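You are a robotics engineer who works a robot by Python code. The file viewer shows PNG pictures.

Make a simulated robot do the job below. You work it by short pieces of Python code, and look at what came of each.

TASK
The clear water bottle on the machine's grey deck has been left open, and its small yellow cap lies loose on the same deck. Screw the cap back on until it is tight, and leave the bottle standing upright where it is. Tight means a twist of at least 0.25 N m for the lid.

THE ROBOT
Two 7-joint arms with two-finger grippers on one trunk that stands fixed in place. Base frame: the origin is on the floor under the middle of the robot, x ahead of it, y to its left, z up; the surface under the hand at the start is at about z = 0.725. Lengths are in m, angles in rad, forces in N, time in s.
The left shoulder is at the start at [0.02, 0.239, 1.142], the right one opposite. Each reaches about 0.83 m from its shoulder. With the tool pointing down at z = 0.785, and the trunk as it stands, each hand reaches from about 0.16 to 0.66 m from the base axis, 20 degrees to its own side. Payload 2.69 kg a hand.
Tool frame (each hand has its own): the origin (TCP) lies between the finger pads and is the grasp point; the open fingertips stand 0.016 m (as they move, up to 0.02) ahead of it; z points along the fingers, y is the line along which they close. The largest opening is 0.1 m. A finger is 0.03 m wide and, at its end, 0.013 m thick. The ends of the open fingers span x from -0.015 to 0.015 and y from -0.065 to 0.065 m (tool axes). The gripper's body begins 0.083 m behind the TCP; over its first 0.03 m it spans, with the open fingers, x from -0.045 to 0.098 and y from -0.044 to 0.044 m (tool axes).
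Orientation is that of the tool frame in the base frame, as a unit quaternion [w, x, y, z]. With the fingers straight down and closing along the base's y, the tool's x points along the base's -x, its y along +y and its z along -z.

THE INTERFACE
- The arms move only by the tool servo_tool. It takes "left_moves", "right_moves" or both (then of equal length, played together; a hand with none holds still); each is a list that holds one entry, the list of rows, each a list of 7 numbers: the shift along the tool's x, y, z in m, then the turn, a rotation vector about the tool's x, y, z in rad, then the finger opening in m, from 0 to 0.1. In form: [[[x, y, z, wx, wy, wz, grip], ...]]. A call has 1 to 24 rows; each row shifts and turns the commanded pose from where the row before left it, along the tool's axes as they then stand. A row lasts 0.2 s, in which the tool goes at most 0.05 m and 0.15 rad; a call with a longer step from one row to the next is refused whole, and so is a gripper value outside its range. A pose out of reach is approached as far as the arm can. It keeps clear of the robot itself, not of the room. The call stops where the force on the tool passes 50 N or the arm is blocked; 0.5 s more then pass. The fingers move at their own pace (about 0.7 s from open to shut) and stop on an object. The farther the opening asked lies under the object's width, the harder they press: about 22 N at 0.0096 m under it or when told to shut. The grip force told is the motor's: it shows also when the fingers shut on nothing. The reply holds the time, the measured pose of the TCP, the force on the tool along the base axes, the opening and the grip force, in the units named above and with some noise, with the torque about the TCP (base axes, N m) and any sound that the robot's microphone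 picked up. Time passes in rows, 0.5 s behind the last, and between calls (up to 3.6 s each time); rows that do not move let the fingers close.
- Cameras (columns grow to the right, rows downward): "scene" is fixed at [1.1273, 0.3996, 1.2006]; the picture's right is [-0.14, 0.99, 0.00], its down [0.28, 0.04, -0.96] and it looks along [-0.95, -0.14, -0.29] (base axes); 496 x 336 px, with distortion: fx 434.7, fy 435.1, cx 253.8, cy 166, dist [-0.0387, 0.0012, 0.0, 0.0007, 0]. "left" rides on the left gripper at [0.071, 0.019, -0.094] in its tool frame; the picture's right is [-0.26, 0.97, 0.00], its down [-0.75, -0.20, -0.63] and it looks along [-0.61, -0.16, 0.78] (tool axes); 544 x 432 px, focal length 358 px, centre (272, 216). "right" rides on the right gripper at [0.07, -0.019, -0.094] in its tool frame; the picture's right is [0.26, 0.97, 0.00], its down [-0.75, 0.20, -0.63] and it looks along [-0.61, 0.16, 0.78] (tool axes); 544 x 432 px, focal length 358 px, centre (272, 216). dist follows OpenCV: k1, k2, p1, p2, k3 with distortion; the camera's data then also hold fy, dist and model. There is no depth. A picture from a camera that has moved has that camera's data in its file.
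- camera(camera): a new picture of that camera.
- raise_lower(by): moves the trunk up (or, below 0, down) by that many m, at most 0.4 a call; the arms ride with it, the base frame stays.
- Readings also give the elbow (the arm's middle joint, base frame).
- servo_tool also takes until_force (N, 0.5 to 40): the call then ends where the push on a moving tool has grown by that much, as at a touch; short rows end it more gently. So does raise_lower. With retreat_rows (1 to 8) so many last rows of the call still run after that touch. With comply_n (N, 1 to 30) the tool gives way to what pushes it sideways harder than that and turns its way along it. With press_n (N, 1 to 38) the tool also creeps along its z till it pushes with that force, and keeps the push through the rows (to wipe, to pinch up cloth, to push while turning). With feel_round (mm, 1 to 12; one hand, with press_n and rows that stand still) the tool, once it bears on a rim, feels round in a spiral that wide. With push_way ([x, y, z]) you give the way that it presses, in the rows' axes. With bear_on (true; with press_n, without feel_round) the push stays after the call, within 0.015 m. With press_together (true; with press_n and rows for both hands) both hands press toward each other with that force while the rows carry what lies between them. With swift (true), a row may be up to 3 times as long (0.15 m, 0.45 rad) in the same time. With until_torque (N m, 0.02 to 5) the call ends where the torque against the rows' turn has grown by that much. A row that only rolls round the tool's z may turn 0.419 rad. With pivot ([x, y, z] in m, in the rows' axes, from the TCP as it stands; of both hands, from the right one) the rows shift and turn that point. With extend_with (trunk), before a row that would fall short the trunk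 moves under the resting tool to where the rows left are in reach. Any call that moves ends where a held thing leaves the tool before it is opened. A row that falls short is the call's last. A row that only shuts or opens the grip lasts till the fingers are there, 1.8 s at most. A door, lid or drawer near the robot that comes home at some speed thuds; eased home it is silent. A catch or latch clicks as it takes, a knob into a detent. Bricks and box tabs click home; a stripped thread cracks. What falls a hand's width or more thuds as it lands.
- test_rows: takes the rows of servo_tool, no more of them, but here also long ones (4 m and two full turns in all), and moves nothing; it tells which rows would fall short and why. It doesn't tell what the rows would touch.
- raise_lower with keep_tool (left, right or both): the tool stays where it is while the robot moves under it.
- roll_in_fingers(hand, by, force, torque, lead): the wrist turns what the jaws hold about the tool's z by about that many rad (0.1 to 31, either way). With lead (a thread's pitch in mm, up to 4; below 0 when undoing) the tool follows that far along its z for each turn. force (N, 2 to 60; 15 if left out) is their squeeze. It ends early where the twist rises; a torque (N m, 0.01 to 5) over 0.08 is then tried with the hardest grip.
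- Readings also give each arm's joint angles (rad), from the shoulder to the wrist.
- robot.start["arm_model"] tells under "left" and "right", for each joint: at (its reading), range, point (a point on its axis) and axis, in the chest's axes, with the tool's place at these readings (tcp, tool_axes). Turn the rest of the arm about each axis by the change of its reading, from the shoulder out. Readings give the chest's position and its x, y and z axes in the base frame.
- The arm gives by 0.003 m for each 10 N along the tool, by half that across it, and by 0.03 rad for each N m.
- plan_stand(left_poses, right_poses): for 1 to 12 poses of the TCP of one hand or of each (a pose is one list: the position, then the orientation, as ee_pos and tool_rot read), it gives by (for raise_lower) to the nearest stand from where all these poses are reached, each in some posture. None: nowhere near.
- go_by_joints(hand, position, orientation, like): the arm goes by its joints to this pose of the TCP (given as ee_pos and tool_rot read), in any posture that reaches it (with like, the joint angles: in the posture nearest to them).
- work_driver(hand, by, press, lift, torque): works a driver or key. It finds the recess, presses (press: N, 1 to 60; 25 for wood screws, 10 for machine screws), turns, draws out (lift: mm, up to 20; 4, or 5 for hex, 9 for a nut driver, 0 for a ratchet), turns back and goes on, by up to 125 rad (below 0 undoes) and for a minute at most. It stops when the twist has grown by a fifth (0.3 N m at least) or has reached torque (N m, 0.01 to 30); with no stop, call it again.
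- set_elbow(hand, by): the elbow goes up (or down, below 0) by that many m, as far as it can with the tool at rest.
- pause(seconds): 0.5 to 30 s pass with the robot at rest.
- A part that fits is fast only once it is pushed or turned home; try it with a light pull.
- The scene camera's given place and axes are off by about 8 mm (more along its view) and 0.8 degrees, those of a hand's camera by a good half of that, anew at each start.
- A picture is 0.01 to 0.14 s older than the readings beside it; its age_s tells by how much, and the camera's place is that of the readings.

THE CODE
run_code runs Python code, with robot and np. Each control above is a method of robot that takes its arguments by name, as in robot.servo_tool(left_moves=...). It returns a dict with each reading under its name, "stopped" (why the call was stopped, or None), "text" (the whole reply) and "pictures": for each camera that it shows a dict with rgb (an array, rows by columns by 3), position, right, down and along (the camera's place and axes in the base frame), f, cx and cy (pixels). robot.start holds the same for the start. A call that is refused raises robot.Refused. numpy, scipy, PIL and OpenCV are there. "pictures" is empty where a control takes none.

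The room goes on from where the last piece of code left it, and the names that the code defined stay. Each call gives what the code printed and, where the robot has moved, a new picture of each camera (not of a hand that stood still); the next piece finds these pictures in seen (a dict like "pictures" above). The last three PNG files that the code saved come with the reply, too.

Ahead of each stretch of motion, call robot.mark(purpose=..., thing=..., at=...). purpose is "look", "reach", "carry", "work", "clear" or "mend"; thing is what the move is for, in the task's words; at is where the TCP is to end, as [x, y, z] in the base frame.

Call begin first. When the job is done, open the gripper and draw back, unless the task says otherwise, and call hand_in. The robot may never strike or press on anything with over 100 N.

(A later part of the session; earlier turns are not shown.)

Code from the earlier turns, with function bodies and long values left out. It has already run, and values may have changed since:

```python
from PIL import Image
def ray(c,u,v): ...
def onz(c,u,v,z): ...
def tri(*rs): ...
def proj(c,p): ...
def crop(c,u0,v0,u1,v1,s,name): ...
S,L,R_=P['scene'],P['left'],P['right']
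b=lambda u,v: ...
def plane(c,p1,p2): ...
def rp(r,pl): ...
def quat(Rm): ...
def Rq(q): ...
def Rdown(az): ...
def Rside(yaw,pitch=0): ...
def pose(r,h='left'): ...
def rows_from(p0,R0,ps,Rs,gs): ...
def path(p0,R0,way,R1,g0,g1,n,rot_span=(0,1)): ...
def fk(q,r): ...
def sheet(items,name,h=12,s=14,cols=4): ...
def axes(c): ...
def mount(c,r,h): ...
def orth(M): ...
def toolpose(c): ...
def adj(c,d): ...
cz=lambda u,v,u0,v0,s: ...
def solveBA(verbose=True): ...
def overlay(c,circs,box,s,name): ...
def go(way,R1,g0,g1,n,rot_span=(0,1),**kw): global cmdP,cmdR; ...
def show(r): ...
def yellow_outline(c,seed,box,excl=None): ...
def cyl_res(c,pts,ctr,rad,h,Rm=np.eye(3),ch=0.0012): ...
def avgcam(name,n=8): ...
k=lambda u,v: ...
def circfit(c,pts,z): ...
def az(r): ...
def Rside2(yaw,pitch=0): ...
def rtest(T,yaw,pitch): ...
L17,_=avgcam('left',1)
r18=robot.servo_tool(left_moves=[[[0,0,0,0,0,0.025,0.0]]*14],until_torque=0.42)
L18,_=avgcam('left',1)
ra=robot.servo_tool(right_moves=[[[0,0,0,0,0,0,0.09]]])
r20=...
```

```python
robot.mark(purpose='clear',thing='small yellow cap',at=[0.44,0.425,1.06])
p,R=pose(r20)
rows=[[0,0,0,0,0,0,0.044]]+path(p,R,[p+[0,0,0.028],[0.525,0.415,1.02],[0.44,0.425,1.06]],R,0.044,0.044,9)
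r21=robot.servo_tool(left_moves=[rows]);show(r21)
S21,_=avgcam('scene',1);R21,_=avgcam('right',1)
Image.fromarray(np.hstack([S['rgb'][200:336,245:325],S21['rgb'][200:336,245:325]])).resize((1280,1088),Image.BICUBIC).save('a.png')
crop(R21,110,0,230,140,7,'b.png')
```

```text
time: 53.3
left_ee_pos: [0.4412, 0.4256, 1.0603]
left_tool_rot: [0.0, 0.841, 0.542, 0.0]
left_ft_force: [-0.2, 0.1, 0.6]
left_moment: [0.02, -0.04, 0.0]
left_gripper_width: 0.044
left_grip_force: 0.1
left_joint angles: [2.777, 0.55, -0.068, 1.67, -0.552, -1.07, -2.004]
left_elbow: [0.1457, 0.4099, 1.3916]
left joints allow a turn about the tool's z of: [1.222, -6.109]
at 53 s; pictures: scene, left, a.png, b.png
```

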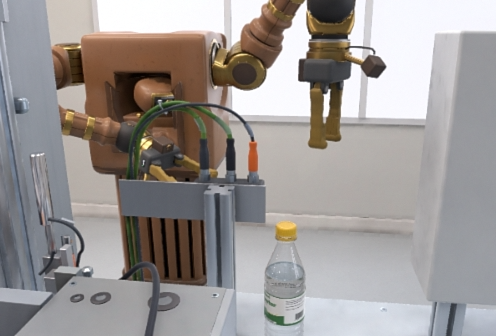

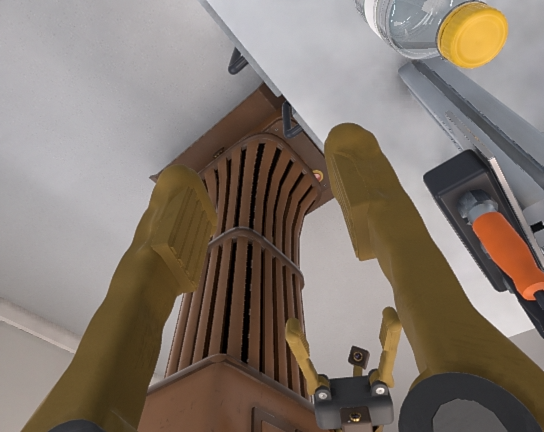

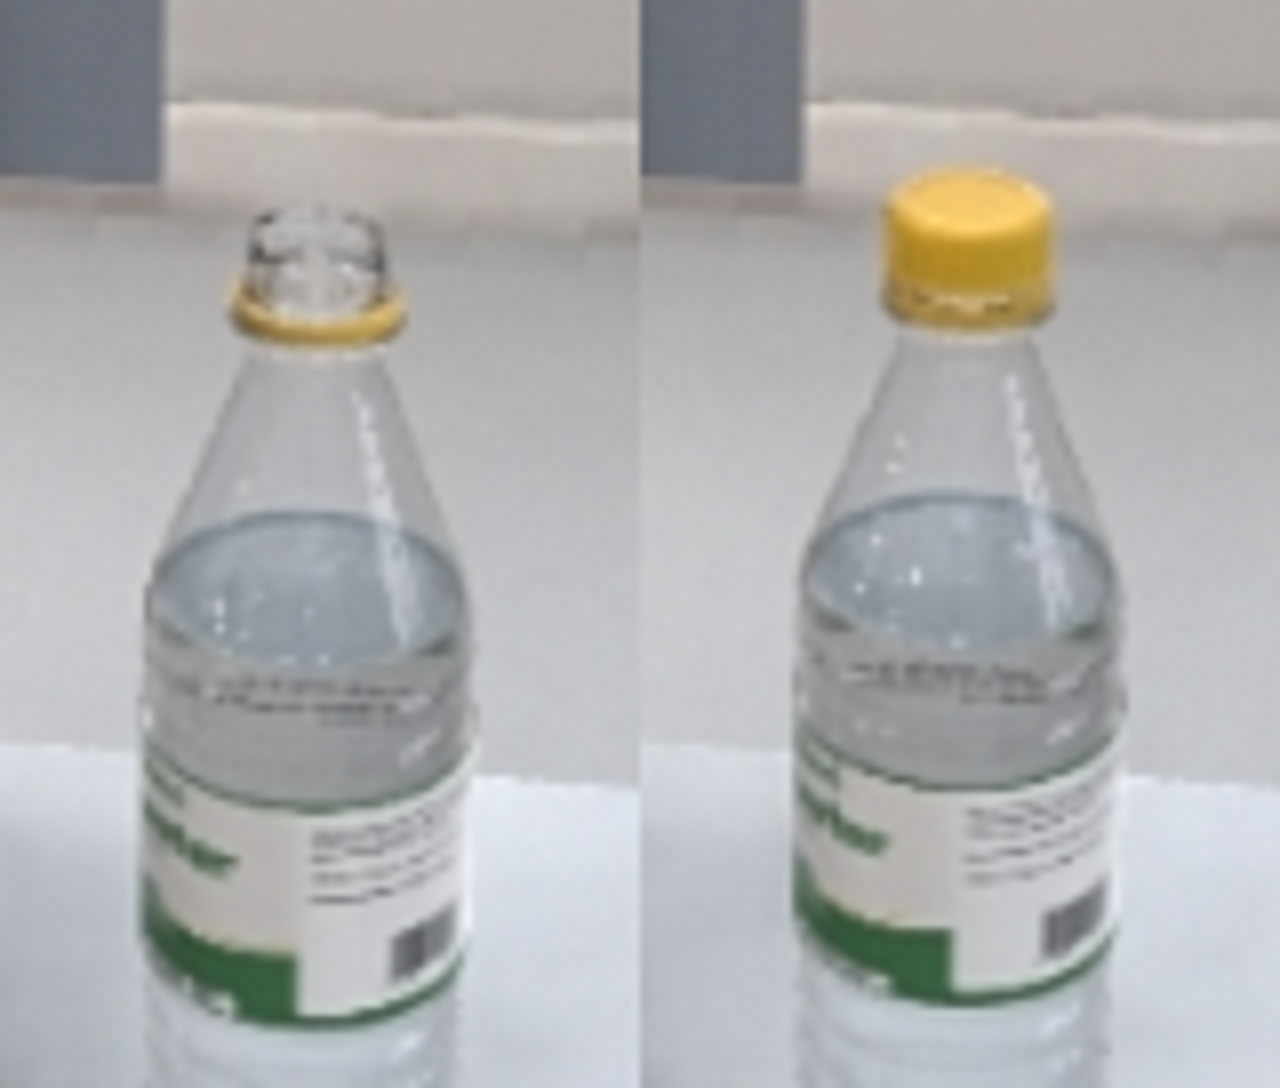

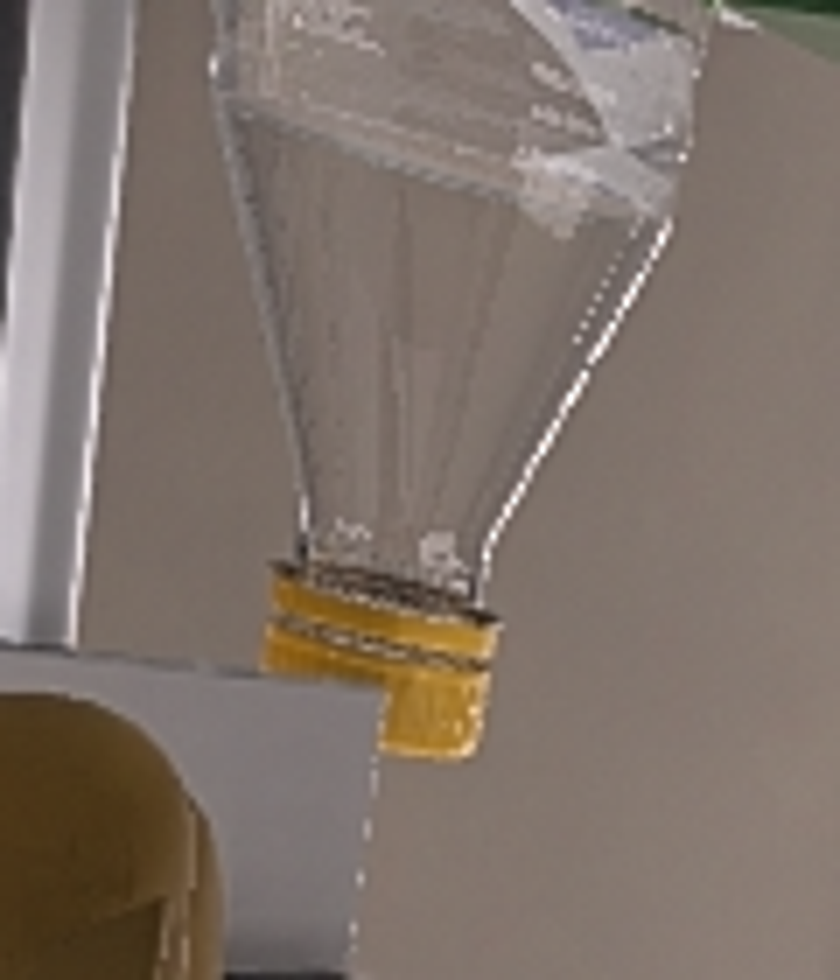

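Request:
hand_in()

```text
Handed in.
```

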